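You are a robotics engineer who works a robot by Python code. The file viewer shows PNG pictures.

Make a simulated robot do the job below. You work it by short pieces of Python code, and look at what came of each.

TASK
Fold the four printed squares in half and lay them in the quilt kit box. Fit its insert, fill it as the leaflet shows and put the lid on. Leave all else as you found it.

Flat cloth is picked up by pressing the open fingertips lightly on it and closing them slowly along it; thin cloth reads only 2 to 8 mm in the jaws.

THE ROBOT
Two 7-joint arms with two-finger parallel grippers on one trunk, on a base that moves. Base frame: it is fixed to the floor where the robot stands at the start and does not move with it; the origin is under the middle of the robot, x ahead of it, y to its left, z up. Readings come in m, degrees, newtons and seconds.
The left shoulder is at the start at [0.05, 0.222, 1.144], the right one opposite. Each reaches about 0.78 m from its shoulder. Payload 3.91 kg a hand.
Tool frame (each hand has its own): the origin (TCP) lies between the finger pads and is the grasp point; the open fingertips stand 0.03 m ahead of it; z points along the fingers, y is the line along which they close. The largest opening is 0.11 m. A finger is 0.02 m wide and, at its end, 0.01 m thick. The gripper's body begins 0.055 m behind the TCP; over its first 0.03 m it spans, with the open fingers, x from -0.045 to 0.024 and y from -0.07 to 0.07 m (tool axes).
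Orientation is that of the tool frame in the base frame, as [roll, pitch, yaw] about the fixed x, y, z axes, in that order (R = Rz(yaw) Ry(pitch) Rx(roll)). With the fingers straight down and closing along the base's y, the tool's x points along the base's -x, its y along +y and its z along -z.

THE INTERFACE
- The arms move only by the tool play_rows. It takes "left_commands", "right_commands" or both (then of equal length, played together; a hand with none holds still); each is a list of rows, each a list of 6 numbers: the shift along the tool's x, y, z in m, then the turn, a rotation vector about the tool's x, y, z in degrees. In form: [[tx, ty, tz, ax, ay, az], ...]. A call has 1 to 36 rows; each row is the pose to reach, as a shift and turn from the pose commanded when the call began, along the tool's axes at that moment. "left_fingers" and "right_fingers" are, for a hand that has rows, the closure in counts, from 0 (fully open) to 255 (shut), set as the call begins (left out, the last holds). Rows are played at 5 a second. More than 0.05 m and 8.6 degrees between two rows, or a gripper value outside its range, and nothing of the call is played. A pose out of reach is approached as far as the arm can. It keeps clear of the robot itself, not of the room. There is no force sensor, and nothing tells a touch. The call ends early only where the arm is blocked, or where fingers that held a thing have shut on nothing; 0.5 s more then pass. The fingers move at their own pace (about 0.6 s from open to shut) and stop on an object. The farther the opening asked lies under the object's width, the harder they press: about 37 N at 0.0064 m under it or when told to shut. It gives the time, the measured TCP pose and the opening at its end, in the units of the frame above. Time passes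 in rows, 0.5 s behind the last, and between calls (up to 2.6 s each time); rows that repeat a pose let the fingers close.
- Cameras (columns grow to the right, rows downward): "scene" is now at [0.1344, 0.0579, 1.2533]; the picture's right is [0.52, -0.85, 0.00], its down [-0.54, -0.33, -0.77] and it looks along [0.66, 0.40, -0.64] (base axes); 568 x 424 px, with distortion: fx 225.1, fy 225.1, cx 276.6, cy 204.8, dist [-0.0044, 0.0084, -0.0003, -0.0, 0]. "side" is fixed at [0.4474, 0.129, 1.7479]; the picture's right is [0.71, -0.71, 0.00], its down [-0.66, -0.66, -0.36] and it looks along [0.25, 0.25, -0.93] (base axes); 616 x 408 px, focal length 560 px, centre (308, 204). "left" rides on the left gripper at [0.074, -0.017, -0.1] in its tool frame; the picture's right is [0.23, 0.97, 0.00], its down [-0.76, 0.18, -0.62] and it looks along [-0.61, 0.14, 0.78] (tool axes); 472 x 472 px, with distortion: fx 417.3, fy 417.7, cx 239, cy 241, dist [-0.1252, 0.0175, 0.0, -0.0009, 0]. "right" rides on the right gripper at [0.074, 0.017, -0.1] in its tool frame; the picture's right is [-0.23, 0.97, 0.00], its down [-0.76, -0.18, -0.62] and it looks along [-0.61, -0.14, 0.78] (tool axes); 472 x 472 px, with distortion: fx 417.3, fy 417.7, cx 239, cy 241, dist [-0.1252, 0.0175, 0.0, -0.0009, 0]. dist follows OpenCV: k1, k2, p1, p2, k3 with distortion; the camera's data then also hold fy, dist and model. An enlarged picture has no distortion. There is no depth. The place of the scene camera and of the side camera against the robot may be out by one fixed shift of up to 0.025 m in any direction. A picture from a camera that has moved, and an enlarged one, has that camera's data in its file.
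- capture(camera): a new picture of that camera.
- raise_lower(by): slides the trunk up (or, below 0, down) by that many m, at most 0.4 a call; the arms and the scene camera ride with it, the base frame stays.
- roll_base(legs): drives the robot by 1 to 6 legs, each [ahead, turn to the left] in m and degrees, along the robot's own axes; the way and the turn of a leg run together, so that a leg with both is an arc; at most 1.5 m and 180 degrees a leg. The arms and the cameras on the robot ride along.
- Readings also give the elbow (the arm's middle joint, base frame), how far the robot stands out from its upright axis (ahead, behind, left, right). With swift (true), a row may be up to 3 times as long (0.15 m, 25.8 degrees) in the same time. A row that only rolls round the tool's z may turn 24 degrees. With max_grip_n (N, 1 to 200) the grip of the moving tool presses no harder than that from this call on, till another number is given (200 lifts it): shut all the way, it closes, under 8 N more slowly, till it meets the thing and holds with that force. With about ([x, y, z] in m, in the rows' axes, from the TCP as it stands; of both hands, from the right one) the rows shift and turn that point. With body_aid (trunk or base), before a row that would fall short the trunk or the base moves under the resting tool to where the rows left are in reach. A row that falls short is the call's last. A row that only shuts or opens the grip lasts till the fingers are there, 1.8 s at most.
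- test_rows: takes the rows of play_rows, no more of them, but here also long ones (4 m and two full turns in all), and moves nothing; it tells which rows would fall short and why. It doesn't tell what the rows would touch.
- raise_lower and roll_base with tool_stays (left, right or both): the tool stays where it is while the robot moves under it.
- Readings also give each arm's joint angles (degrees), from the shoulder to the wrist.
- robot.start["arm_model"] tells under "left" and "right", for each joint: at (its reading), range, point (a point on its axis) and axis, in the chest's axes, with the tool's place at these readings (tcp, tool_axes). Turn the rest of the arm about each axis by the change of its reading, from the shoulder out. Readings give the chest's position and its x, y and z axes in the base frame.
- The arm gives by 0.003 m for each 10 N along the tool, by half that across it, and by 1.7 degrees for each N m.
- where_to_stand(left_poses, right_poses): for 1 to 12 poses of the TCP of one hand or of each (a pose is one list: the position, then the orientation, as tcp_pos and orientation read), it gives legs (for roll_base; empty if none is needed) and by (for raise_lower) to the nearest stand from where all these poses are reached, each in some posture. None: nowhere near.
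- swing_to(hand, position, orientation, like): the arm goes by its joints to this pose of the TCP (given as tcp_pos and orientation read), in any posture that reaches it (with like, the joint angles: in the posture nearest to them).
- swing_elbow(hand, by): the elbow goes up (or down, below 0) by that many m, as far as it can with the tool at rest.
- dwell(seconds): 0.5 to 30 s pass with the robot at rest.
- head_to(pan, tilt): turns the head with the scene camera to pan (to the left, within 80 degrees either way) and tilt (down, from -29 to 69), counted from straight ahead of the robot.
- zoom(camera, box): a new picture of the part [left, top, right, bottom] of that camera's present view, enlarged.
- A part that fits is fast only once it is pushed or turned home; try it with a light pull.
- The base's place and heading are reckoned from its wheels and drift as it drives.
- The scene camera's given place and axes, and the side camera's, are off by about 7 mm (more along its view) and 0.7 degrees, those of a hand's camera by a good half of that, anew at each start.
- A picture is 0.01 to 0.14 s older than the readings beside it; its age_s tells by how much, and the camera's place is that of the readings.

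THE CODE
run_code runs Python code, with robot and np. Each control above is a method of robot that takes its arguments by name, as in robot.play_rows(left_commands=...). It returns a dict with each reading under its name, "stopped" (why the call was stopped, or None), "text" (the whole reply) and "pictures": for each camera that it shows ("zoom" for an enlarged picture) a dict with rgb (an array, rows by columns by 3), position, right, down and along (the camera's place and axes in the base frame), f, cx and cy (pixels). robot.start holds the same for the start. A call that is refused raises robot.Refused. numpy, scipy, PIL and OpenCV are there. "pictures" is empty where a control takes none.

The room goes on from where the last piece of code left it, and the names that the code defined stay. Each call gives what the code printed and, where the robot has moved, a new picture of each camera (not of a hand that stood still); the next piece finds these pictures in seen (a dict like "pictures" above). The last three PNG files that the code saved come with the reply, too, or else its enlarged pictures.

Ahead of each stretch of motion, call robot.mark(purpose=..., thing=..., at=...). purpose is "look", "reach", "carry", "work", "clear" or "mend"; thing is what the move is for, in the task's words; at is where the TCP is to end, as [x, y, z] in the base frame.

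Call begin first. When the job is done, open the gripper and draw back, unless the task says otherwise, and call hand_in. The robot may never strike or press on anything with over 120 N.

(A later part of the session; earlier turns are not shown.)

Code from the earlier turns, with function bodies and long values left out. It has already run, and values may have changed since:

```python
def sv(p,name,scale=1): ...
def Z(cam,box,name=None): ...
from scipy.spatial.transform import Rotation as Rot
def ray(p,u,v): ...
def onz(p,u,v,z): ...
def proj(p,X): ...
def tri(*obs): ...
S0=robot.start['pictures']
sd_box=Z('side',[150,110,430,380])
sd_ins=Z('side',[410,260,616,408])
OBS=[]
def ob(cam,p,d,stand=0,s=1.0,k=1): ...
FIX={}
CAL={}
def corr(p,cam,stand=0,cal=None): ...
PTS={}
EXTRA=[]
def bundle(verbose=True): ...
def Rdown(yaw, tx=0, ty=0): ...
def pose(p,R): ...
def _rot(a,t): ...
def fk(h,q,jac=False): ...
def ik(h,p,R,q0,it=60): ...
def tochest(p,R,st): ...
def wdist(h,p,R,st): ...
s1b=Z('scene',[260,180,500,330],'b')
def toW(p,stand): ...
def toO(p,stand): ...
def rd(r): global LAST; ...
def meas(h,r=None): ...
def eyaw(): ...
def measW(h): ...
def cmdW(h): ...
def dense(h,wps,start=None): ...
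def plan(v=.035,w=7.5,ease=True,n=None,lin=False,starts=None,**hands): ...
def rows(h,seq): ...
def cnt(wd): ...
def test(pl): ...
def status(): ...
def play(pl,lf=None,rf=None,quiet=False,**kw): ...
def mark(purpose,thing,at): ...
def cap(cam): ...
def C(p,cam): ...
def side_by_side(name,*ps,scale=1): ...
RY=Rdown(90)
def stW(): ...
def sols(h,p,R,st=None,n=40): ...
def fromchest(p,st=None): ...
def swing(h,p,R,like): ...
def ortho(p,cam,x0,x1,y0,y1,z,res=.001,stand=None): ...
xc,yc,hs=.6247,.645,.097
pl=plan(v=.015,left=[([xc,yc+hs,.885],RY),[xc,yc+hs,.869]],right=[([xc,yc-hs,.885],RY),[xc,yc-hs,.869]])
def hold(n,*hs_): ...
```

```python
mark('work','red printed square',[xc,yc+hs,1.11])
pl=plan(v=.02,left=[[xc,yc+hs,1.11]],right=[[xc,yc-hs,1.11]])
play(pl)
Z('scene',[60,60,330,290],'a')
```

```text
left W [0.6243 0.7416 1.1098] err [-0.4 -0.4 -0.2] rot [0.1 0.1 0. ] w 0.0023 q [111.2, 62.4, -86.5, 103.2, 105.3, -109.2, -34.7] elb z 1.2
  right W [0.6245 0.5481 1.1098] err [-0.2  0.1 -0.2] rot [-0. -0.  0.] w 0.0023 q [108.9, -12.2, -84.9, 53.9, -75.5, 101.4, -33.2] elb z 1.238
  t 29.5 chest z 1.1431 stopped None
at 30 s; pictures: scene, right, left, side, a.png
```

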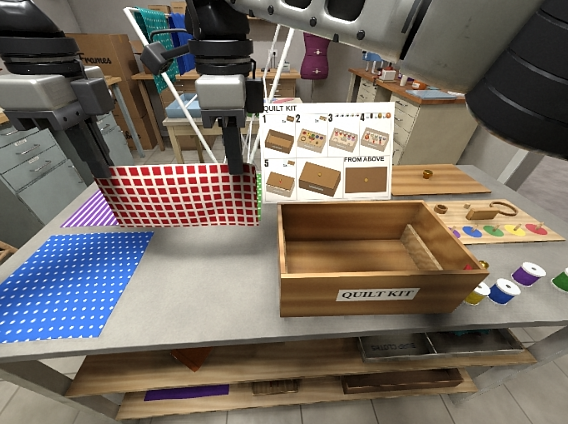

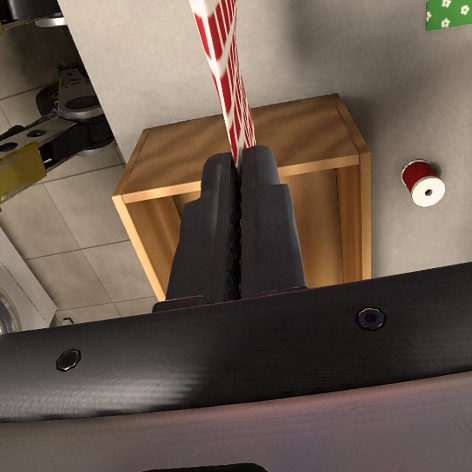

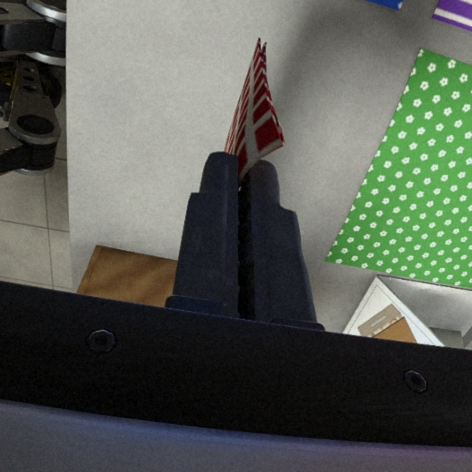

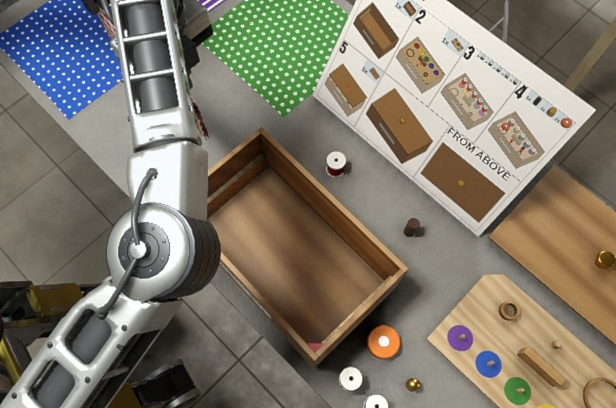

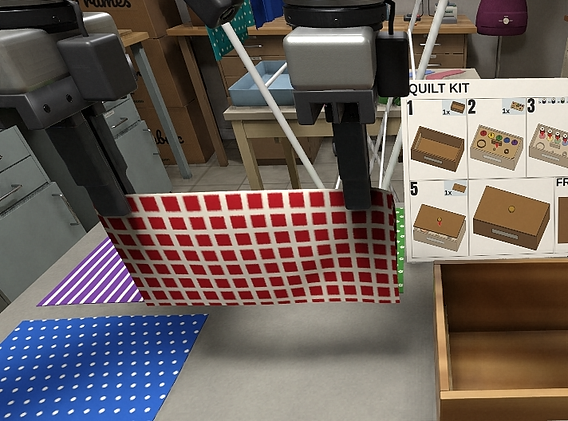

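```python
A3=dict(seen)
FIX['redFR']=(np.array([.4984,.5204,.8412]),np.array([1,1,.0005]))
ob('right',A3['right'],dict(bFL=(112,196),bBL=(370,153),bFL0=(143,129),bBL0=(337,93),greenFR=(426,31),red=(428,192),bFLi=(125,203),bBLi=(359,165)),stand=1,s=.8)
ob('side',S0['side'],dict(red=(672,320)),k=2,s=.8)
ob('left',A3['left'],dict(greenFL=(421,48),greenFR=(325,261),bFL=(96,245),blueBR=(399,11),purFR=(432,17)),stand=1,s=.8)
bundle(False)
def boxframe():
    c=np.mean([PTS[n] for n in('bFL','bBL','bFR','bBR')],0)
    d=(PTS['bFL']-PTS['bFR'])+(PTS['bBL']-PTS['bBR']);yaw=np.degrees(np.arctan2(-d[0],d[1]))
    return c,yaw
BC,BY=boxframe();print(BC,BY,CAL[('st',1)])
def B(u,v,z): return np.r_[BC[:2]+Rot.from_euler('z',BY,degrees=True).apply([u,v,0])[:2],z]
def Binv(p): return np.r_[Rot.from_euler('z',-BY,degrees=True).apply(np.r_[np.array(p)[:2]-BC[:2],0])[:2],p[2]]
for n in('bFL','bBL','bFR','bBR','bFLi','bBLi','ledgeRBi','ledgeRB0','red'): print(n,Binv(PTS[n]))
RB=Rdown(90+BY)
pl=plan(v=.03,left=[(B(.055,hs,1.105),RB)],right=[(B(.055,-hs,1.105),RB)])
test(pl)
```

```text
res scene bFL [-0.5  6.2]
  res scene bFL [-1.6 -2.7]
  res right bFL [ 2.3 -1. ]
  res left bFL [-29.1  78.1]
cost 329.45486480736963
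[0.6013 0.324  0.96  ] -2.0718161618664035 [ 0.0273  0.0085 -0.0026]
bFL [-0.0912  0.1588  0.96  ]
bBL [0.0912 0.1581 0.9601]
bFR [-0.0918 -0.1588  0.9602]
bBR [ 0.0918 -0.1582  0.9599]
bFLi [-0.0865  0.1503  0.9598]
bBLi [0.0838 0.1502 0.9602]
ledgeRBi [ 0.0842 -0.142   0.8976]
ledgeRB0 [ 0.0842 -0.1421  0.8473]
red [0.1671 0.062  0.8797]
every row is in reach
at 30 s; pictures: scene, side
```

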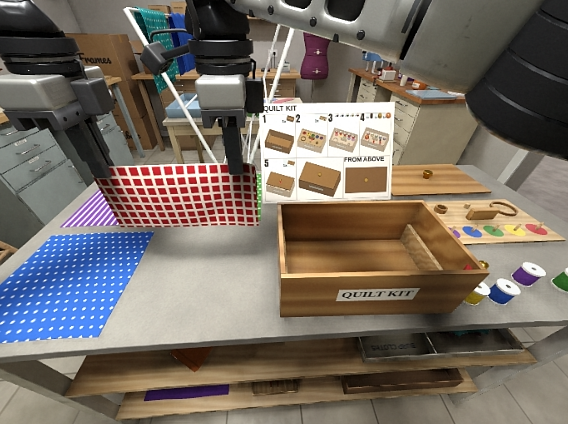

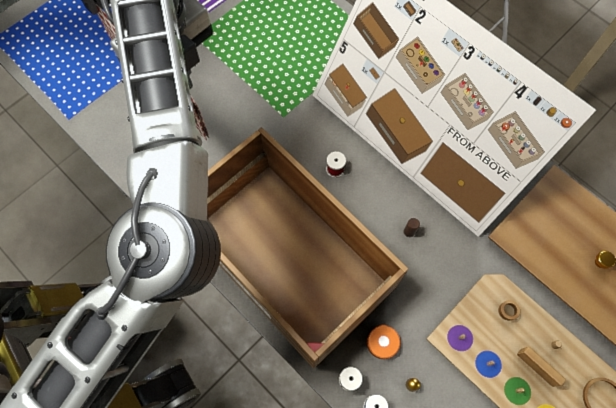

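```python
OBS[:]=[(o[:3]+('bFL0',)+o[4:]) if (o[0]=='left' and o[3]=='bFL') else o for o in OBS]
OBS[:]=[o for o in OBS if not(o[0]=='scene' and o[3]=='bFL' and o[1] is s1b)]
bundle(False);BC,BY=boxframe();print(BC,BY,CAL[('st',1)])
RB=Rdown(90+BY)
mark('carry','red printed square',B(.055,hs,1.10))
pl=plan(v=.028,left=[(B(.055,hs,1.10),RB)],right=[(B(.055,-hs,1.10),RB)])
play(pl)
Z('scene',[230,90,500,330],'a')
```

```text
res scene bFL [-2.  -2.4]
cost 58.49093272212075
[0.6003 0.324  0.9603] -1.8032876735694165 [ 0.0267  0.009  -0.0028]
  left W [0.6581 0.4189 1.0997] err [-0.2 -0.4 -0.3] rot [-0.  -0.   0.2] w 0.0023 q [107.4, 4.3, -89.1, 60.7, 104.3, -100.3, -22.4] elb z 1.234
  right W [0.6516 0.225  1.1001] err [-0.7 -0.4  0.1] rot [-0.2  0.  -0.2] w 0.0023 q [105.0, 30.7, -86.9, 68.8, -81.7, 104.5, -60.6] elb z 1.214
  t 33.3 chest z 1.1441 stopped None
at 34 s; pictures: scene, right, left, side, a.png
```

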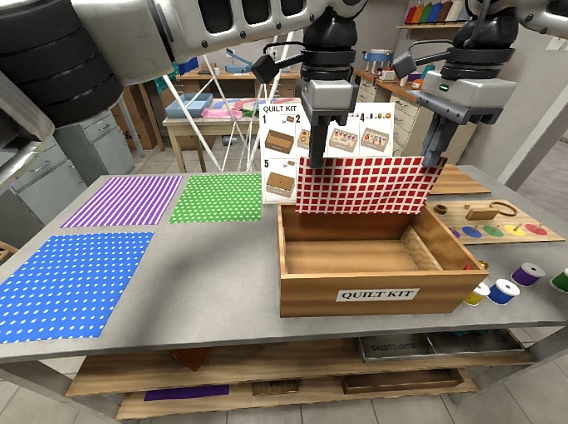

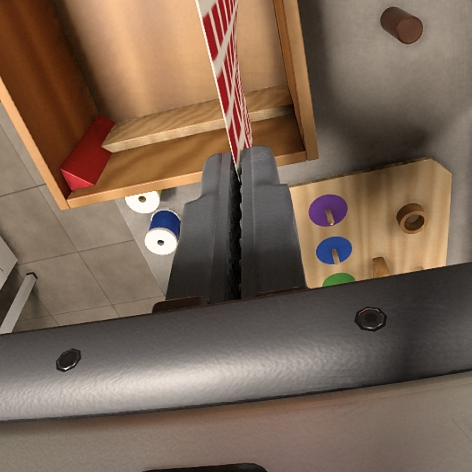

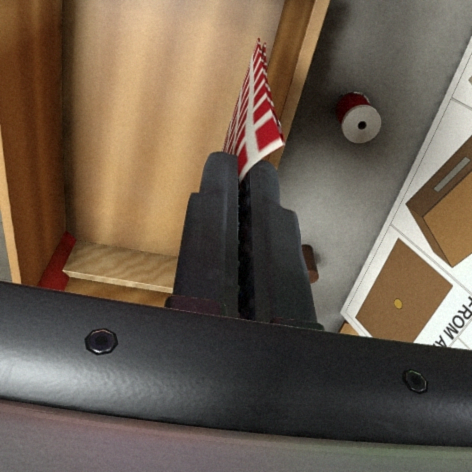

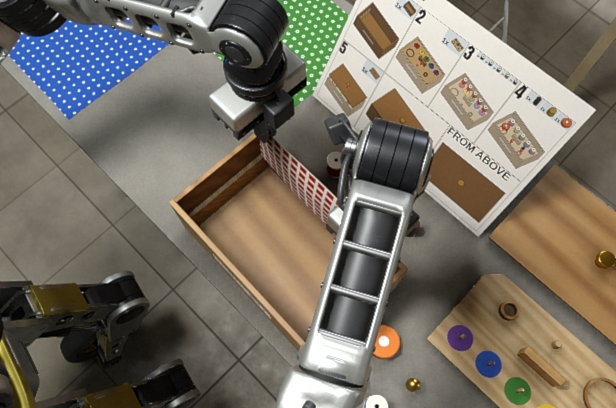

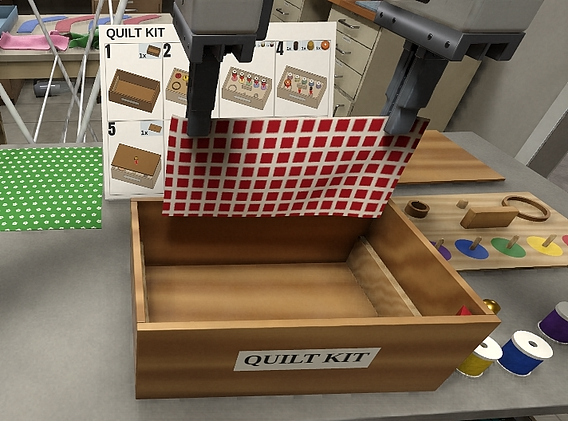

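```python
A4=dict(seen)
z4a=Z('right',[40,70,200,230],'a');z4b=Z('right',[260,0,472,290],'b');z4s=Z('scene',[230,90,500,330])
z4l=Z('left',[30,0,400,370],'c')
```

```text
at 34 s; pictures: a.png, b.png, c.png
```

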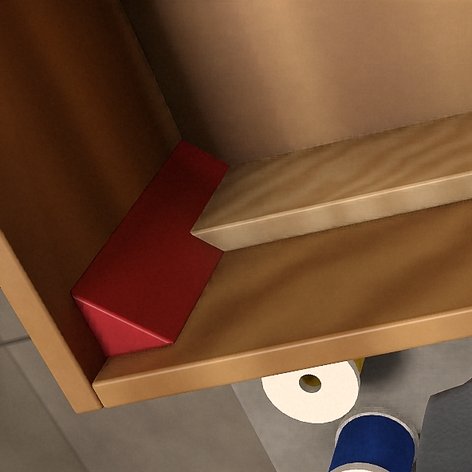

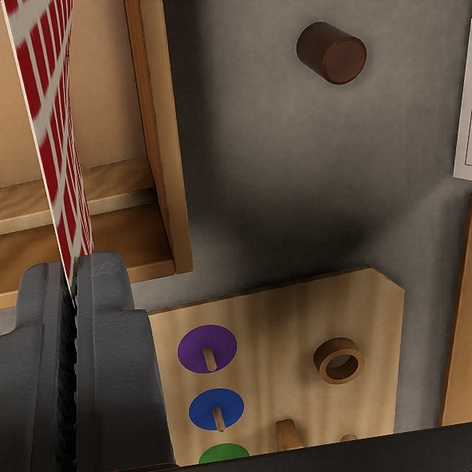

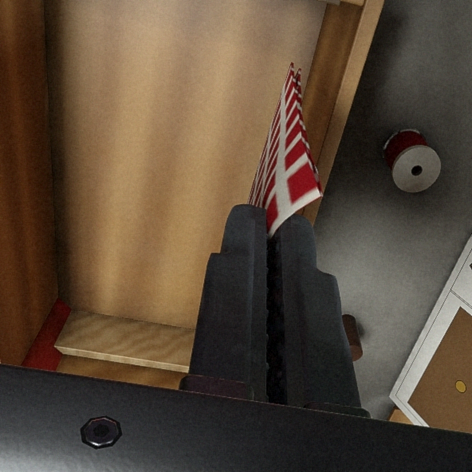

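```python
ob('right',z4a,dict(bFR=(77,413),bFRi=(93,381),keyF0=(184,139),keyFt=(72,295),keyRt=(174,343),ledgeRFi=(190,232),ledgeRF0=(229,167),yellow=(311,383)),stand=1,s=2)
ob('right',z4b,dict(bBR=(193,271),needle=(345,60),iC1=(371,268),iC2=(404,290),ledgeRBi=(154,186)),stand=1,s=1.5)
ob('right',A4['right'],dict(blue=(161,242)),stand=1,s=.8)
ob('left',z4l,dict(red=(416,171),keyF0=(58,298),ledgeRFi=(54,345),ledgeRF0=(71,309)),stand=1,s=1.2)
ob('scene',z4s,dict(bFL=(134,331),bFR=(500,321),bBL=(131,201),bFL0=(136,398),bFR0=(434,390),ledgeRBi=(360,236),ledgeRB0=(347,262),blue=(528,342)),stand=1,s=1.5)
ob('side',sd_ins,dict(iC2=(306,41)),s=1.5)
ob('side',sd_box,dict(needle=(495,171),keyFt=(333,353),bFRi=(346,366)),s=1.5)
EXTRA.append(lambda P:[(P['bFRi'][2]-P['bFL'][2])/.0005,(P['keyFt'][2]-P['keyRt'][2])/.0003,(P['ledgeRFi'][2]-P['ledgeRBi'][2])/.0005,(P['iC1'][2]-P['iC2'][2])/.0005,(P['iC1'][2]-P['iNL'][2])/.0005,(P['red'][2]-P['blue'][2])/.0003])
bundle(False);BC,BY=boxframe();print(BC,BY,CAL[('st',1)])
for n in('bFL','bBL','bFR','bBR','bFLi','bBLi','bFRi','ledgeRBi','ledgeRB0','ledgeRFi','ledgeRF0','keyF0','keyFt','keyRt','red','needle','iC1','iC2','iNL','blue'): print(n,Binv(PTS[n]))
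print([Binv(cmdW(h)[0]) for h in('left','right')])
def onu(p,u_,v_,u):
    o,d=ray(p,u_,v_);n=Rot.from_euler('z',BY,degrees=True).apply([1,0,0]);return Binv(o+d*((B(u,0,0)-o)@n)/(d@n))
for uv in[(162,215),(379,217),(171,117),(431,118)]: print(onu(C(z4s,'scene'),*uv,.055))
print(Binv(tri((C(z4s,'scene'),162,215),(C(z4l,'left'),295,65))[0]))
```

```text
res scene bFL [-2.  -2.4]
cost 72.48368880133657
[0.5998 0.324  0.9603] -1.8918760567100625 [ 0.0266  0.0086 -0.0033]
bFL [-0.0921  0.1581  0.9603]
bBL [0.0921 0.1578 0.9603]
bFR [-0.0922 -0.1579  0.9606]
bBR [ 0.0922 -0.1579  0.9601]
bFLi [-0.0852  0.1498  0.9601]
bBLi [0.0847 0.1499 0.9605]
bFRi [-0.0843 -0.1501  0.9602]
ledgeRBi [ 0.0838 -0.1417  0.8976]
ledgeRB0 [ 0.0836 -0.142   0.8488]
ledgeRFi [-0.0724 -0.1418  0.8975]
ledgeRF0 [-0.0736 -0.1428  0.8478]
keyF0 [-0.0835 -0.1307  0.8493]
keyFt [-0.0852 -0.1322  0.9474]
keyRt [-0.0663 -0.1504  0.9474]
red [0.1683 0.061  0.8777]
needle [ 0.179  -0.1078  0.8817]
iC1 [ 0.2137 -0.2444  0.8413]
iC2 [ 0.2367 -0.2665  0.8413]
iNL [ 0.0684 -0.249   0.8413]
blue [-0.0648 -0.2619  0.8777]
[array([0.0552, 0.0965, 1.1   ]), array([ 0.0554, -0.0975,  1.1   ])]
[0.055  0.1237 0.9641]
[ 0.055  -0.1314  0.9556]
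[0.055  0.1214 1.0858]
[ 0.055  -0.1329  1.0817]
[0.0617 0.1229 0.9585]
at 34 s; pictures: none, as the robot has not moved
```

```python
def tipose(u,v,zt_,tilt):
    R=Rdown(90+BY,tilt,0);return (B(u,v,zt_)-R.apply([0,0,.03]),R)
def drape(sgn,zf,vc,hs,L=.111,uend=.035,hend=.040,tilt=10):
    # sgn=+1: free edges at the far wall, fold toward the robot
    W=[(.066,zf+L+.03,0),(.064,zf+L+.008,0),(.052,zf+L-.004,0),(.028,zf+L-.024,2),(0,zf+L-.048,6),(-uend+.013,zf+hend+.008,tilt),(-uend,zf+hend,tilt)]
    return {h:[tipose(sgn*u,vc+s*hs,z,-sgn*t) for u,z,t in W] for h,s in(('left',1),('right',-1))}
pl=plan(v=.016,**drape(1,.849,.0035,hs))
print(len(pl['left']));test(pl)
mark('carry','red printed square',pl['left'][-1][0])
play(pl)
Z('scene',[230,140,500,330],'a')
```

```text
17
every row is in reach
  left W [0.5632 0.4258 0.9182] err [ 0.3 -0.  -0.3] rot [ 0.3 -0.1  0.1] w 0.0023 q [95.4, 10.8, -102.9, 99.6, 83.6, -78.9, 9.6] elb z 1.167
  right W [0.5561 0.2324 0.9183] err [-0.4  0.5 -0.2] rot [ 0.2 -0.1 -0. ] w 0.0023 q [88.1, 53.1, -95.0, 112.2, -101.2, 78.2, -39.3] elb z 1.135
  t 37.5 chest z 1.1434 stopped None
at 37 s; pictures: scene, right, left, side, a.png
```

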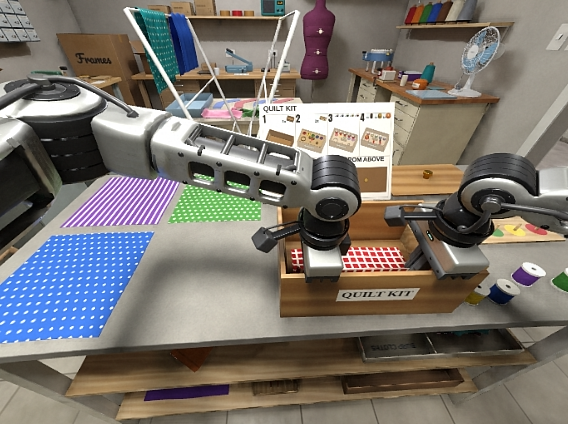

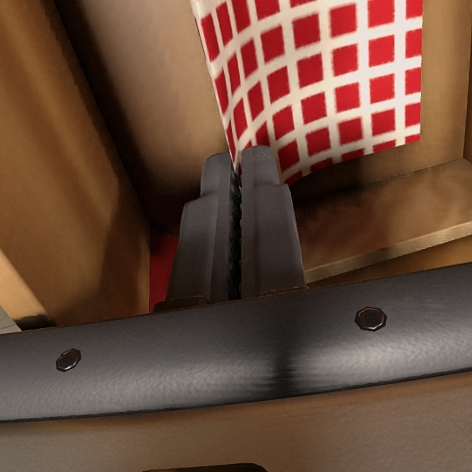

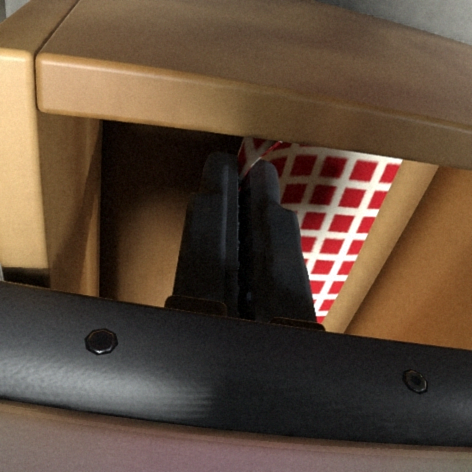

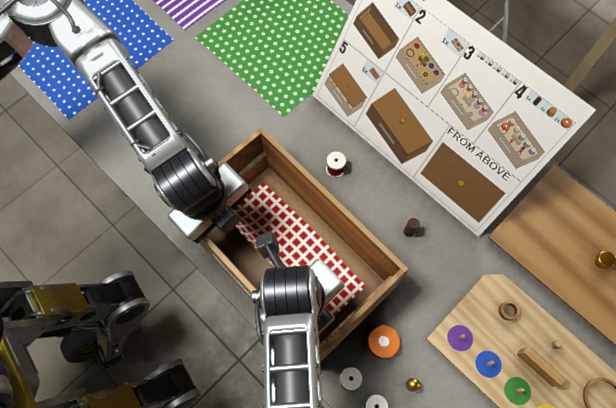

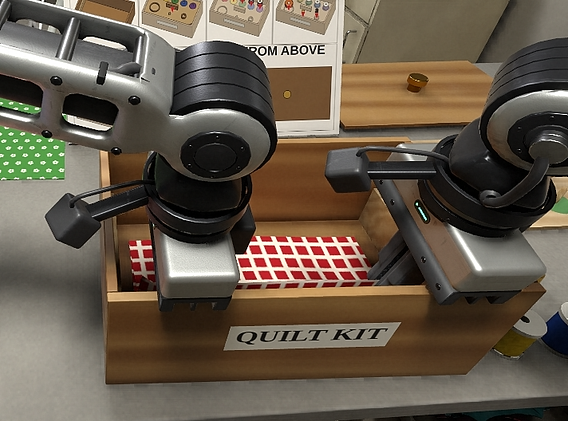

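```python
print([Binv(onz(C(seen['side'],'side'),*uv,.851)) for uv in[(263,184),(364,287)]])
mark('clear','red printed square',B(-.035,hs,1.03))
play(hold(1,'left','right'),lf=.016,rf=.016,quiet=True)
pl=plan(v=.03,**{h:[tipose(-.040,.0035+s*hs,.93,-8),tipose(-.04,.0035+s*hs,1.0,0)] for h,s in(('left',1),('right',-1))})
play(pl)
Z('side',[150,110,430,380],'a')
```

```text
[array([0.054 , 0.1239, 0.851 ]), array([ 0.0525, -0.1234,  0.851 ])]
  left W [0.5633 0.426  1.0306] err [0.2 0.2 0.6] rot [0.  0.  0.2] w 0.0164 q [103.1, 11.9, -91.1, 91.8, 102.9, -91.2, -0.4] elb z 1.21
  right W [0.5564 0.232  1.0308] err [-0.3  0.1  0.8] rot [ 0.1 -0.  -0. ] w 0.0164 q [99.2, 48.0, -87.4, 102.5, -81.9, 97.9, -44.7] elb z 1.179
  t 39.6 chest z 1.1437 stopped None
at 40 s; pictures: scene, right, left, side, a.png
```

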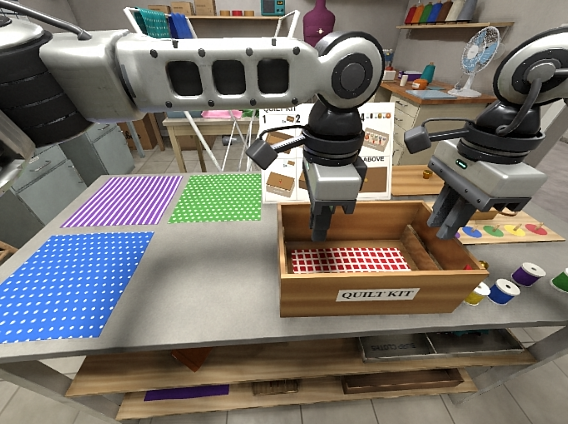

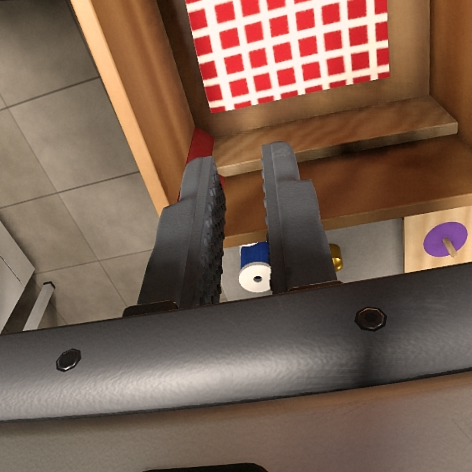

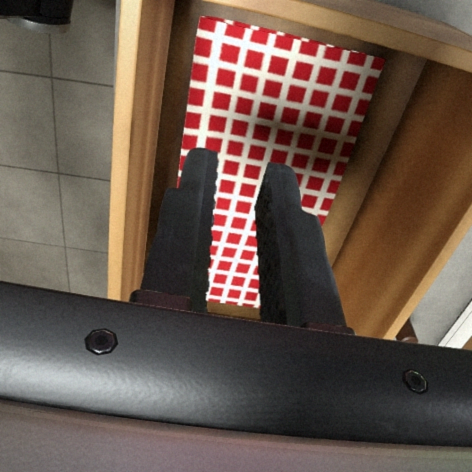

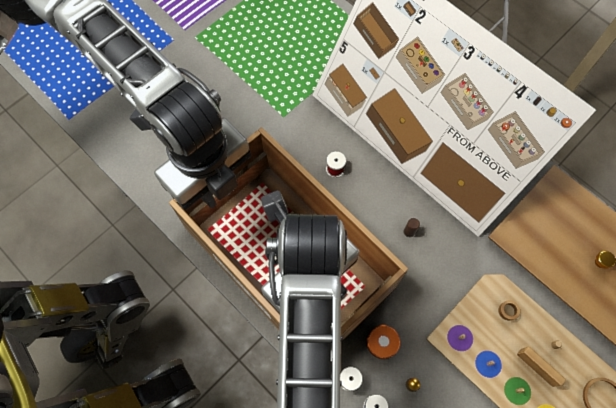

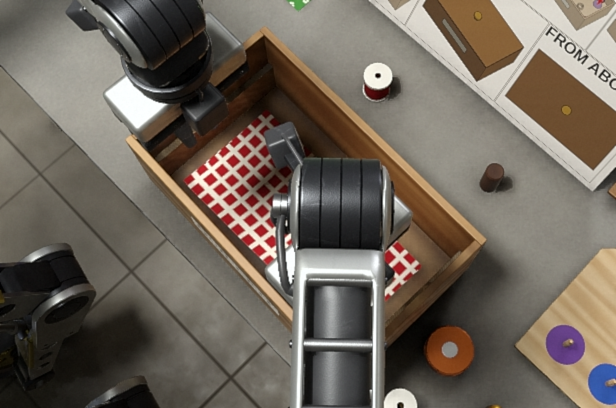

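```python
print([Binv(onz(C(seen['left'],'left'),*uv,.851)) for uv in[(200,16),(384,58)]],[Binv(onz(C(seen['right'],'right'),*uv,.851)) for uv in[(211,113),(389,76)]])
for n in('greenFL','greenFR','greenBL','blueFL','blueFR','blueBR','blueBL','purFR','purFL','purBR'): print(n,PTS[n])
gx=(PTS['greenFL'][0]+PTS['greenFR'][0])/2+.02;gy=(PTS['greenFL'][1]+PTS['greenFR'][1])/2
R180=Rdown(180)
pl=plan(left=[([.66,.56,1.02],Rdown(130)),([gx-.01,gy,.92],Rdown(175)),([gx,gy,.885],R180)]);print(len(pl['left']))
pl2=plan(left=[([.66,.56,1.02],Rdown(130)),([gx-.01,gy,.92],Rdown(175)),([gx,gy,.869],R180),[.52,gy+.01,.869]]);test(pl2)
```

```text
[array([-0.0699,  0.1256,  0.851 ]), array([0.0526, 0.1285, 0.851 ])] [array([-0.0703, -0.1225,  0.851 ]), array([ 0.055 , -0.1218,  0.851 ])]
greenFL [0.7806 0.7699 0.8408]
greenFR [0.7786 0.5193 0.8406]
greenBL [1.03   0.7671 0.841 ]
blueFL [0.5023 1.0469 0.8411]
blueFR [0.4983 0.7954 0.8411]
blueBR [0.749  0.7932 0.8417]
blueBL [0.7501 1.0442 0.8411]
purFR [0.7773 0.7965 0.8417]
purFL [0.7799 1.0453 0.8411]
purBR [1.0322 0.7946 0.841 ]
15
every row is in reach
at 40 s; pictures: scene, side
```

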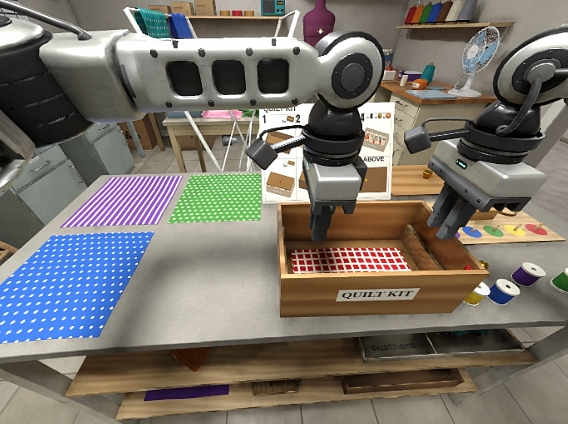

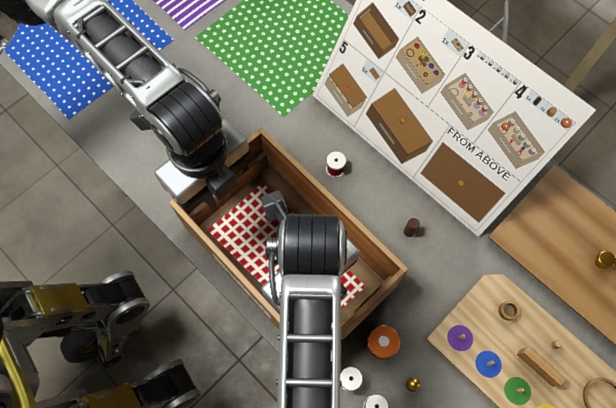

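```python
mark('reach','green printed square',[gx,gy,.87])
pl=plan(left=[([.66,.56,1.02],Rdown(130)),([gx-.01,gy,.92],Rdown(175)),([gx,gy,.885],R180)])
pl['left']+=[(np.array([gx,gy,z]),R180) for z in(.875,.8697)]
play(pl,lf=.11)
mark('work','green printed square',[.52,gy+.004,.87])
play(plan(v=.02,left=[[gx-.08,gy+.001,.8697]]))
```

```text
left W [0.7996 0.6447 0.8716] err [-0.   0.1  1.9] rot [-0.  -0.2 -0. ] w 0.11 q [86.1, 25.7, -102.1, 48.2, 96.5, -77.3, 33.9] elb z 1.121
  right W [0.5561 0.232  1.0307] err [-0.6  0.1  0.7] rot [-0.1  0.  -0. ] w 0.0164 q [99.9, 48.0, -88.5, 102.6, -81.6, 97.2, -44.7] elb z 1.181
  t 43.3 chest z 1.1443 stopped None
  left W [0.7212 0.6448 0.8717] err [ 1.6 -0.9  2. ] rot [-0.  -0.4 -0. ] w 0.11 q [88.8, 39.4, -104.6, 80.1, 91.4, -74.5, 52.5] elb z 1.137
  right W [0.5563 0.2317 1.0302] err [-0.4 -0.2  0.2] rot [ 0.  0. -0.] w 0.0164 q [99.6, 48.1, -88.6, 102.7, -81.9, 96.9, -44.7] elb z 1.183
  t 44.8 chest z 1.1468 stopped None
at 45 s; pictures: scene, left, side
```

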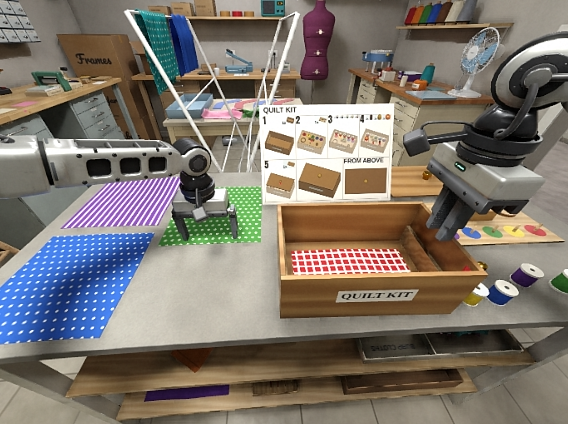

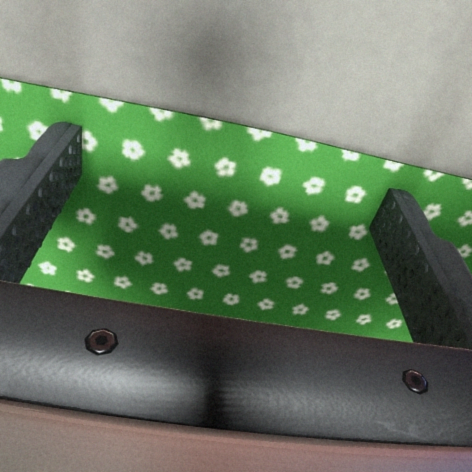

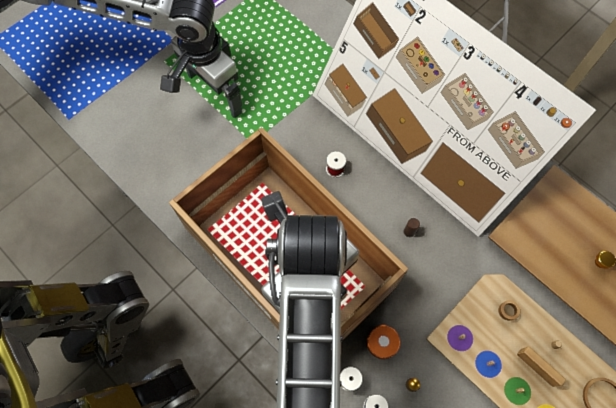

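```python
play(plan(v=.028,left=[[.521,gy+.004,.8697]]))
zs_=Z('side',[60,20,300,240],'a');zc_=Z('scene',[100,200,290,345],'b')
```

```text
left W [0.5229 0.6479 0.8718] err [ 1.9 -0.7  2.1] rot [-0.  -0.5 -0. ] w 0.11 q [89.8, 55.7, -108.7, 129.8, 77.1, -75.7, 87.5] elb z 1.137
  right W [0.5564 0.2317 1.0303] err [-0.3 -0.2  0.3] rot [ 0.  0. -0.] w 0.0164 q [99.9, 48.0, -88.4, 102.5, -81.6, 97.3, -44.7] elb z 1.181
  t 46.9 chest z 1.144 stopped None
at 47 s; pictures: scene, left, side, a.png, b.png
```

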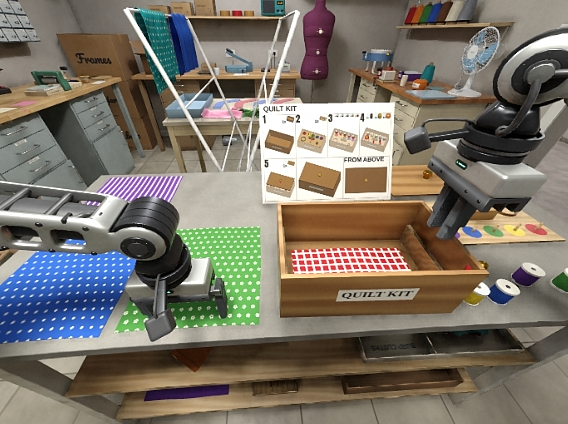

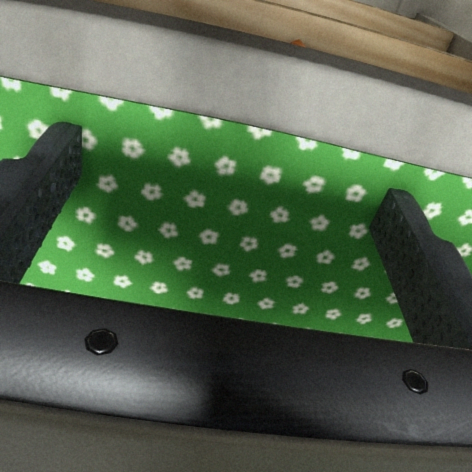

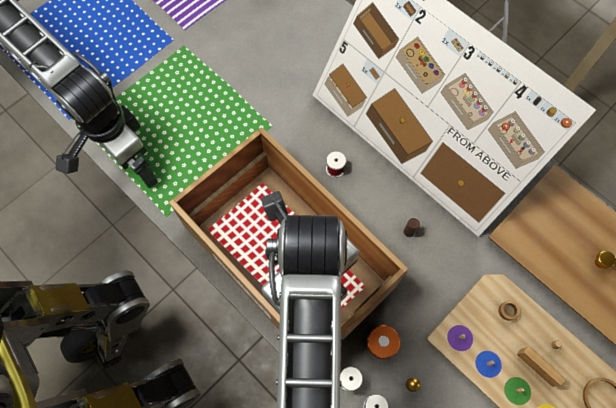

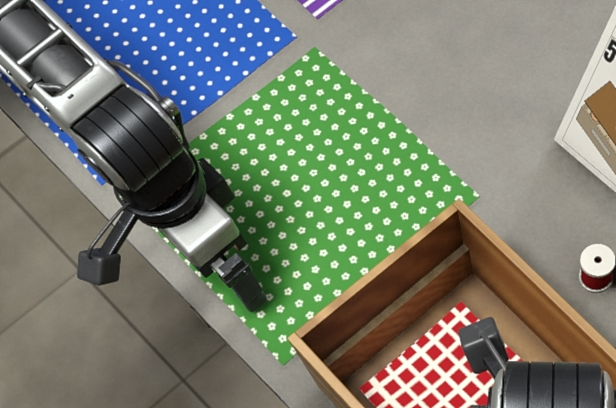

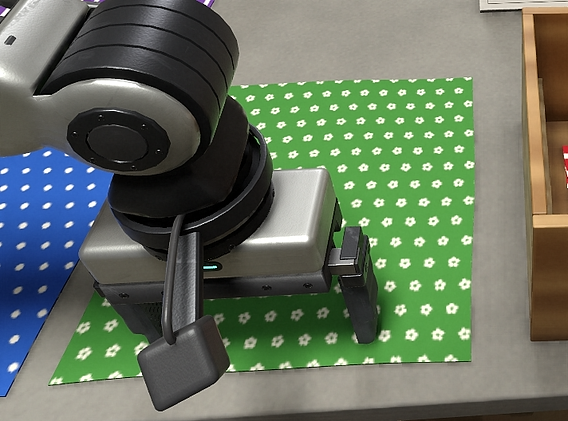

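```python
ZC=.8415
cs={k:onz(C(zs_,'side'),*uv,ZC) for k,uv in dict(BL=(316,47),BR=(480,199),FR=(283,365)).items()}
cc={k:onz(C(zc_,'scene'),*uv,ZC) for k,uv in dict(FL=(49,385),FR=(471,361),BR=(472,76)).items()}
print(cs,cc)
def midline(FL,FR,BL,BR):
    l=(FL+BL)/2;r_=(FR+BR)/2;d=l-r_;return (l+r_)/2,np.degrees(np.arctan2(-d[0],d[1]))
c,yw=midline(cc['FL'],(cc['FR']+cs['FR'])/2,cs['BL'],(cc['BR']+cs['BR'])/2);print(c,yw)
def ends(c,yw,z,hs=.097):
    d=Rot.from_euler('z',yw,degrees=True).apply([0,hs,0]);return np.r_[c[:2]+d[:2],z],np.r_[c[:2]-d[:2],z],Rdown(90+yw)
def to_pinch(c,yw):
    L,R_,Rr=ends(c,yw,.885);pl0,Rl0=cmdW('left');pr0,_=cmdW('right')
    ymid=np.degrees(np.arctan2(*Rl0.apply([1,0,0])[[1,0]]))%360
    f=lambda t:Rdown(ymid+(90+yw-ymid)*t)
    lw=[(pl0+(L-pl0)*.1+[0,0,.035],f(.1)),(np.r_[(pl0+(L-pl0)*.8)[:2]+[0,.02],.945],f(.7)),(np.r_[L[:2]+[0,.008],.935],f(1)),(L,Rr)]
    rw=[(np.r_[(pr0+(R_-pr0)*.1)[:2],1.03],Rr),(np.r_[(pr0+(R_-pr0)*.75)[:2],1.025],Rr),(np.r_[R_[:2],.975],Rr),(R_,Rr)]
    pl=plan(left=lw,right=rw)
    for z in(.875,.869):
        a,b,_=ends(c,yw,z);pl['left'].append((a,Rr));pl['right'].append((b,Rr))
    return pl
pl=to_pinch(c,yw);print(len(pl['left']));test(pl)
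for (a,_),(b,_) in zip(pl['left'],pl['right']): print(a,b)
```

```text
{'BL': array([0.7538, 0.7683, 0.8415]), 'BR': array([0.75  , 0.518 , 0.8415]), 'FR': array([0.5016, 0.5227, 0.8415])} {'FL': array([0.5023, 0.7723, 0.8415]), 'FR': array([0.5011, 0.5226, 0.8415]), 'BR': array([0.7538, 0.5214, 0.8415])}
[0.6273 0.6457 0.8415] -0.3244299502025577
19
every row is in reach
[0.5255 0.6524 0.8883] [0.5597 0.2452 1.03  ]
[0.534  0.6603 0.9088] [0.5652 0.2702 1.03  ]
[0.5436 0.6711 0.918 ] [0.571  0.2966 1.0299]
[0.5538 0.6839 0.9258] [0.5771 0.324  1.0296]
[0.5645 0.6978 0.9322] [0.5833 0.3519 1.0292]
[0.5751 0.7117 0.9373] [0.5894 0.3798 1.0286]
[0.5853 0.7244 0.9411] [0.5955 0.4072 1.0278]
[0.5948 0.7349 0.9436] [0.6013 0.4336 1.0268]
[0.6031 0.742  0.9449] [0.6068 0.4584 1.0256]
[0.6102 0.7453 0.9448] [0.6121 0.4824 1.0231]
[0.6176 0.7478 0.9433] [0.6181 0.5094 1.014 ]
[0.624  0.7497 0.9405] [0.6234 0.5336 0.9994]
[0.6276 0.7506 0.9366] [0.6265 0.5476 0.9815]
[0.6279 0.7502 0.929 ] [0.6268 0.5487 0.9598]
[0.6279 0.7475 0.9111] [0.6268 0.5487 0.9278]
[0.6279 0.7444 0.8936] [0.6268 0.5487 0.8992]
[0.6279 0.7427 0.885 ] [0.6268 0.5487 0.885 ]
[0.6279 0.7427 0.875 ] [0.6268 0.5487 0.875 ]
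[0.6279 0.7427 0.869 ] [0.6268 0.5487 0.869 ]
at 47 s; pictures: scene, side
```

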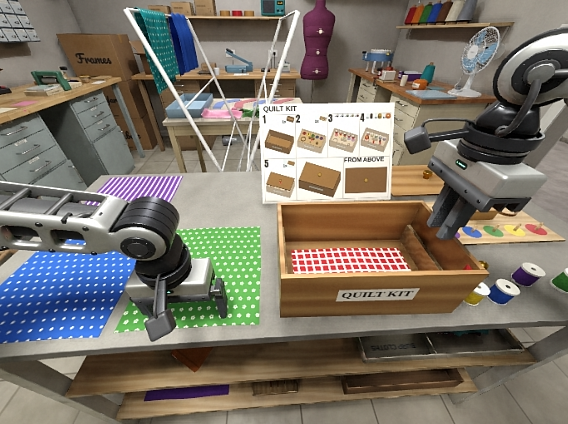

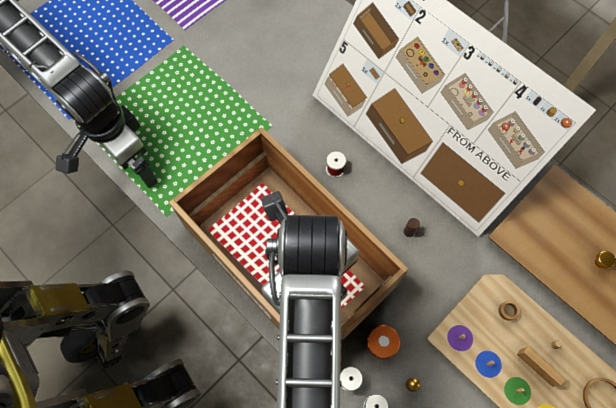

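```python
def sub(pl,a,b=None): return {h:s[a:b] for h,s in pl.items()}
mark('reach','green printed square',pl['left'][-1][0])
play(sub(pl,0,2),quiet=True)
play(sub(pl,2),lf=.05,rf=.05)
mark('work','green printed square',pl['left'][-1][0])
play(hold(5,'left','right'),lf=0,rf=0,max_grip_n=25)
Z('scene',[105,210,285,335],'a')
```

```text
left W [0.6278 0.7428 0.8716] err [-0.1  0.1  2.6] rot [ 0.   0.  -0.1] w 0.0502 q [93.4, 64.7, -110.4, 108.1, 85.9, -73.1, -34.8] elb z 1.146
  right W [0.6266 0.5489 0.8715] err [-0.1  0.2  2.5] rot [-0.1 -0.1  0.3] w 0.0502 q [84.3, -11.2, -99.8, 59.8, -90.6, 79.8, -29.5] elb z 1.113
  t 51.4 chest z 1.1447 stopped None
  left W [0.6276 0.742  0.8715] err [-0.3 -0.7  2.5] rot [-0.1  0.  -0.1] w 0.0023 q [93.3, 64.7, -110.3, 108.2, 85.8, -73.2, -34.5] elb z 1.146
  right W [0.6262 0.5491 0.8714] err [-0.5  0.4  2.4] rot [-0.2 -0.   0.1] w 0.0023 q [84.3, -11.2, -99.8, 60.1, -90.7, 79.7, -29.5] elb z 1.112
  t 54.4 chest z 1.1444 stopped None
at 54 s; pictures: scene, right, left, side, a.png
```

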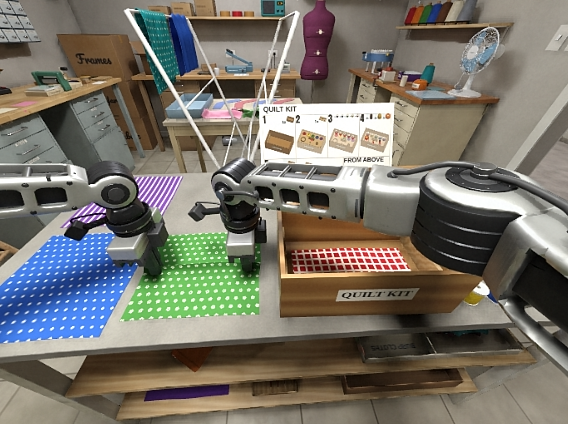

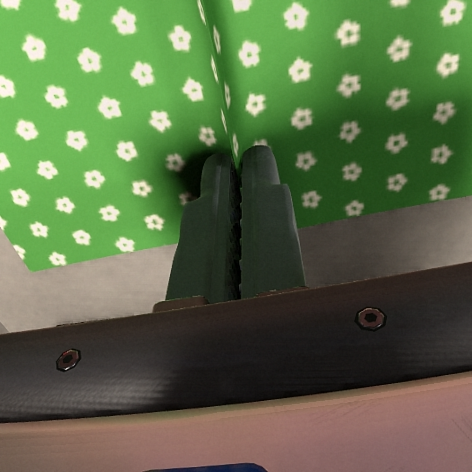

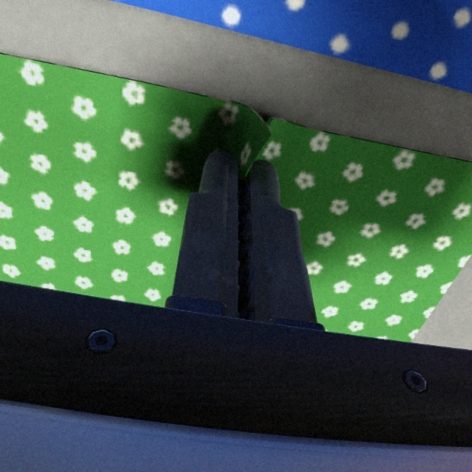

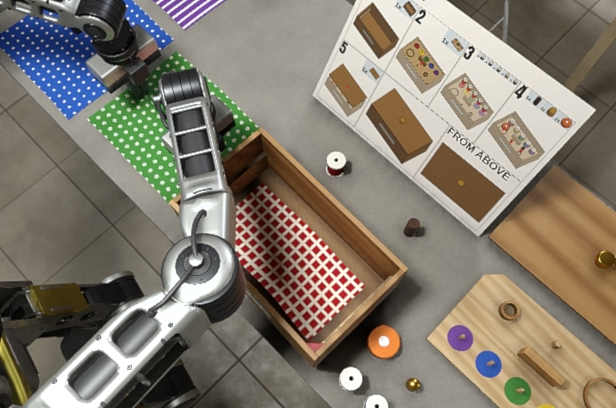

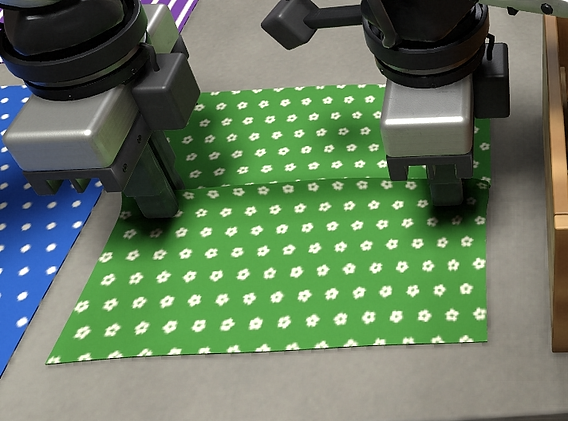

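```python
def lift_carry(u,vc=.002):
    (a,Ra),(b,_)=cmdW('left'),cmdW('right');RB=Rdown(90+BY)
    A,Bb=B(u,vc+hs,1.105),B(u,vc-hs,1.105)
    def W(p,q): return [(np.r_[p[:2],.93],Ra),(np.r_[p[:2],1.04],Ra),(np.r_[(p+(q-p)*.08)[:2],1.105],Ra),(np.r_[(p+(q-p)*.3)[:2],1.118],Ra),(q,RB)]
    return plan(v=.026,left=W(a,A),right=W(b,Bb))
pl=lift_carry(-.06);print(len(pl['left']));test(pl)
mark('work','green printed square',pl['left'][9][0])
mark('carry','green printed square',pl['left'][-1][0])
play(pl)
zc_=Z('scene',[230,90,530,330],'a')
```

```text
23
every row is in reach
  left W [0.5433 0.4245 1.1051] err [ 0.2 -0.5  0.1] rot [ 0.2 -0.2 -0.2] w 0.0023 q [116.4, 10.7, -92.8, 89.7, 116.2, -92.1, -1.0] elb z 1.275
  right W [0.5367 0.2315 1.1047] err [-0.   0.4 -0.3] rot [ 0.1 -0.3  0.1] w 0.0023 q [108.6, 48.1, -85.4, 101.8, -73.7, 105.6, -43.4] elb z 1.214
  t 59.5 chest z 1.1439 stopped None
at 60 s; pictures: scene, right, left, side, a.png
```

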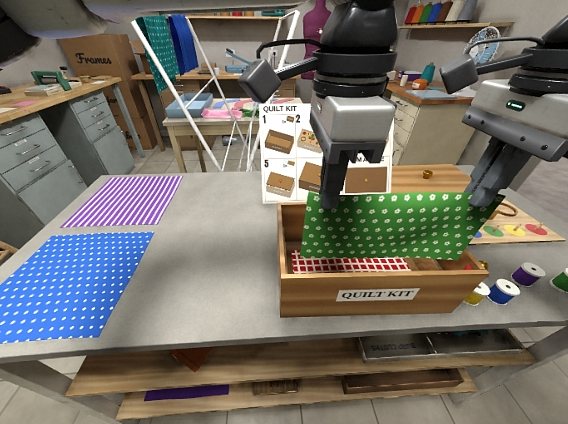

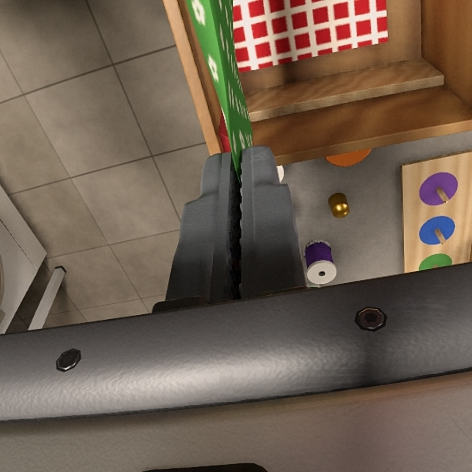

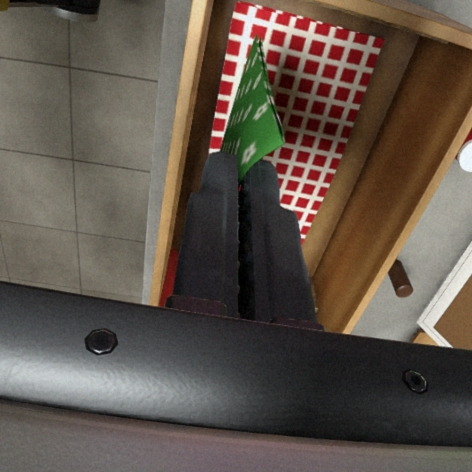

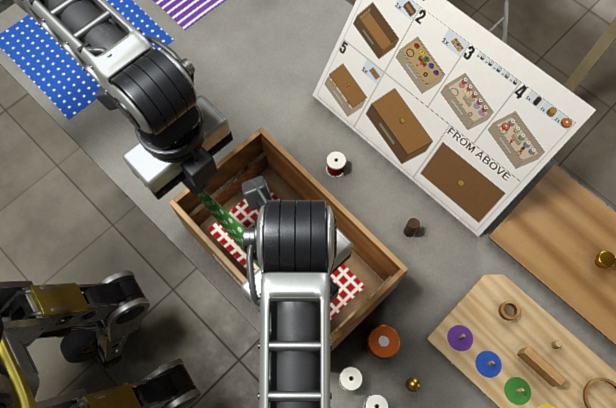

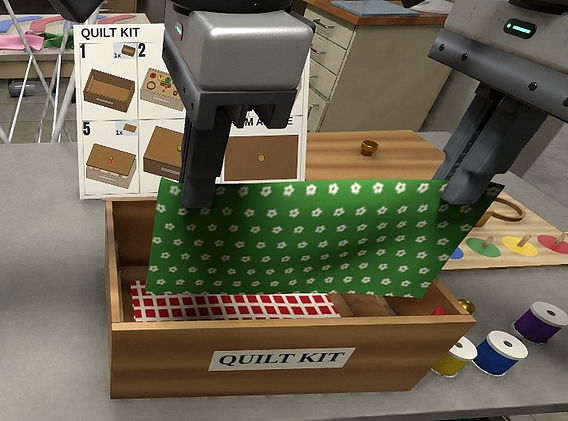

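```python
for uv in[(146,292),(426,297),(161,180),(506,182)]: print(onu(C(zc_,'scene'),*uv,-.06))
def drape(sgn,zf,vc,hs,L=.111,uend=.027,zend=.889,tilt=10,u0=.062):
    W=[(u0,zf+L+.03,0),(u0,zf+L+.008,0),(u0-.010,zf+L-.004,0),(.029,zf+L-.024,2),(.003,zf+L-.048,6),(-uend+.011,zend+.009,tilt),(-uend,zend,tilt)]
    return {h:[tipose(sgn*u,vc+s*hs,z,-sgn*t) for u,z,t in W] for h,s in(('left',1),('right',-1))}
pl=plan(v=.016,**drape(-1,.852,.003,hs))
print(len(pl['left']));test(pl)
mark('carry','green printed square',pl['left'][-1][0])
play(pl)
```

```text
[-0.06    0.1261  0.9692]
[-0.06   -0.1403  0.9533]
[-0.06    0.1235  1.0924]
[-0.06   -0.1325  1.086 ]
16
every row is in reach
  left W [0.6349 0.4228 0.9182] err [-0.4 -0.1 -0.3] rot [-0.3 -0.1  0.1] w 0.0023 q [92.3, 6.3, -102.4, 66.6, 106.2, -83.3, -22.2] elb z 1.154
  right W [0.6286 0.2289 0.9178] err [-0.3 -0.1 -0.7] rot [ 0.  -0.1  0.1] w 0.0023 q [88.0, 31.7, -94.8, 72.4, -84.8, 92.5, -59.1] elb z 1.136
  t 63.8 chest z 1.1465 stopped None
at 64 s; pictures: scene, right, left, side
```

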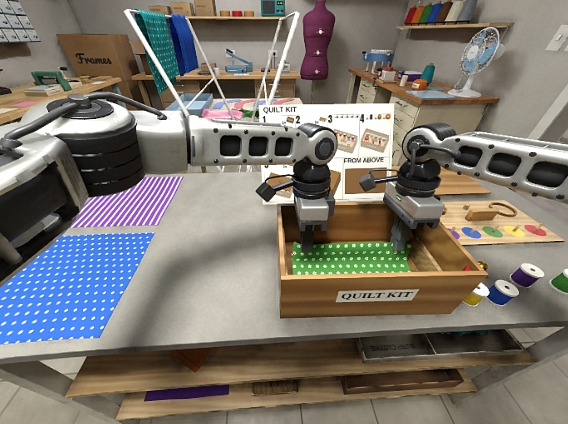

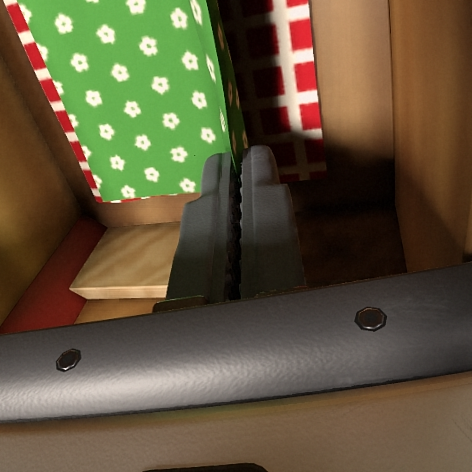

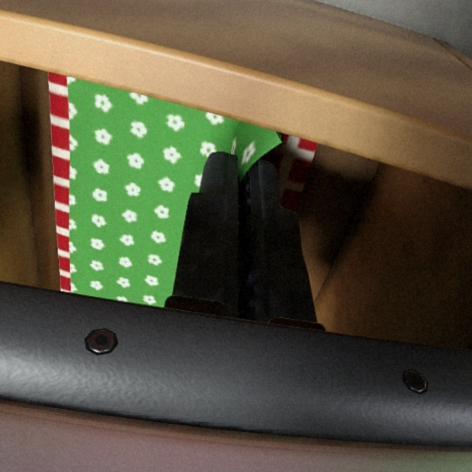

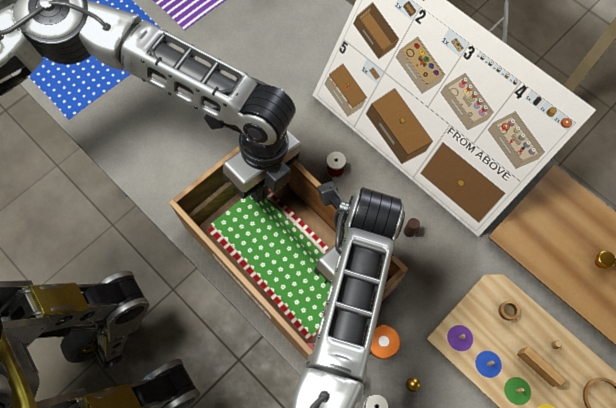

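```python
def release(sgn,vc=.003,uend=.027):
    play(hold(1,'left','right'),lf=.016,rf=.016,quiet=True)
    play(plan(v=.03,**{h:[tipose(-sgn*(uend+.005),vc+s*hs,.93,-sgn*8),tipose(-sgn*(uend+.005),vc+s*hs,1.0,0)] for h,s in(('left',1),('right',-1))}))
mark('clear','green printed square',B(.032,hs,1.03))
release(-1)
Z('side',[150,110,430,380],'a')
```

```text
left W [0.6351 0.4225 1.0303] err [ 0.  -0.5  0.3] rot [-0.2 -0.1 -0. ] w 0.0164 q [106.3, 8.6, -99.3, 74.7, 107.2, -87.7, -15.7] elb z 1.225
  right W [0.6283 0.2296 1.03  ] err [-0.4  0.6  0. ] rot [ 0. -0. -0.] w 0.0164 q [99.9, 37.0, -90.9, 82.2, -82.9, 96.1, -54.3] elb z 1.187
  t 66.5 chest z 1.1447 stopped None
at 66 s; pictures: scene, right, left, side, a.png
```

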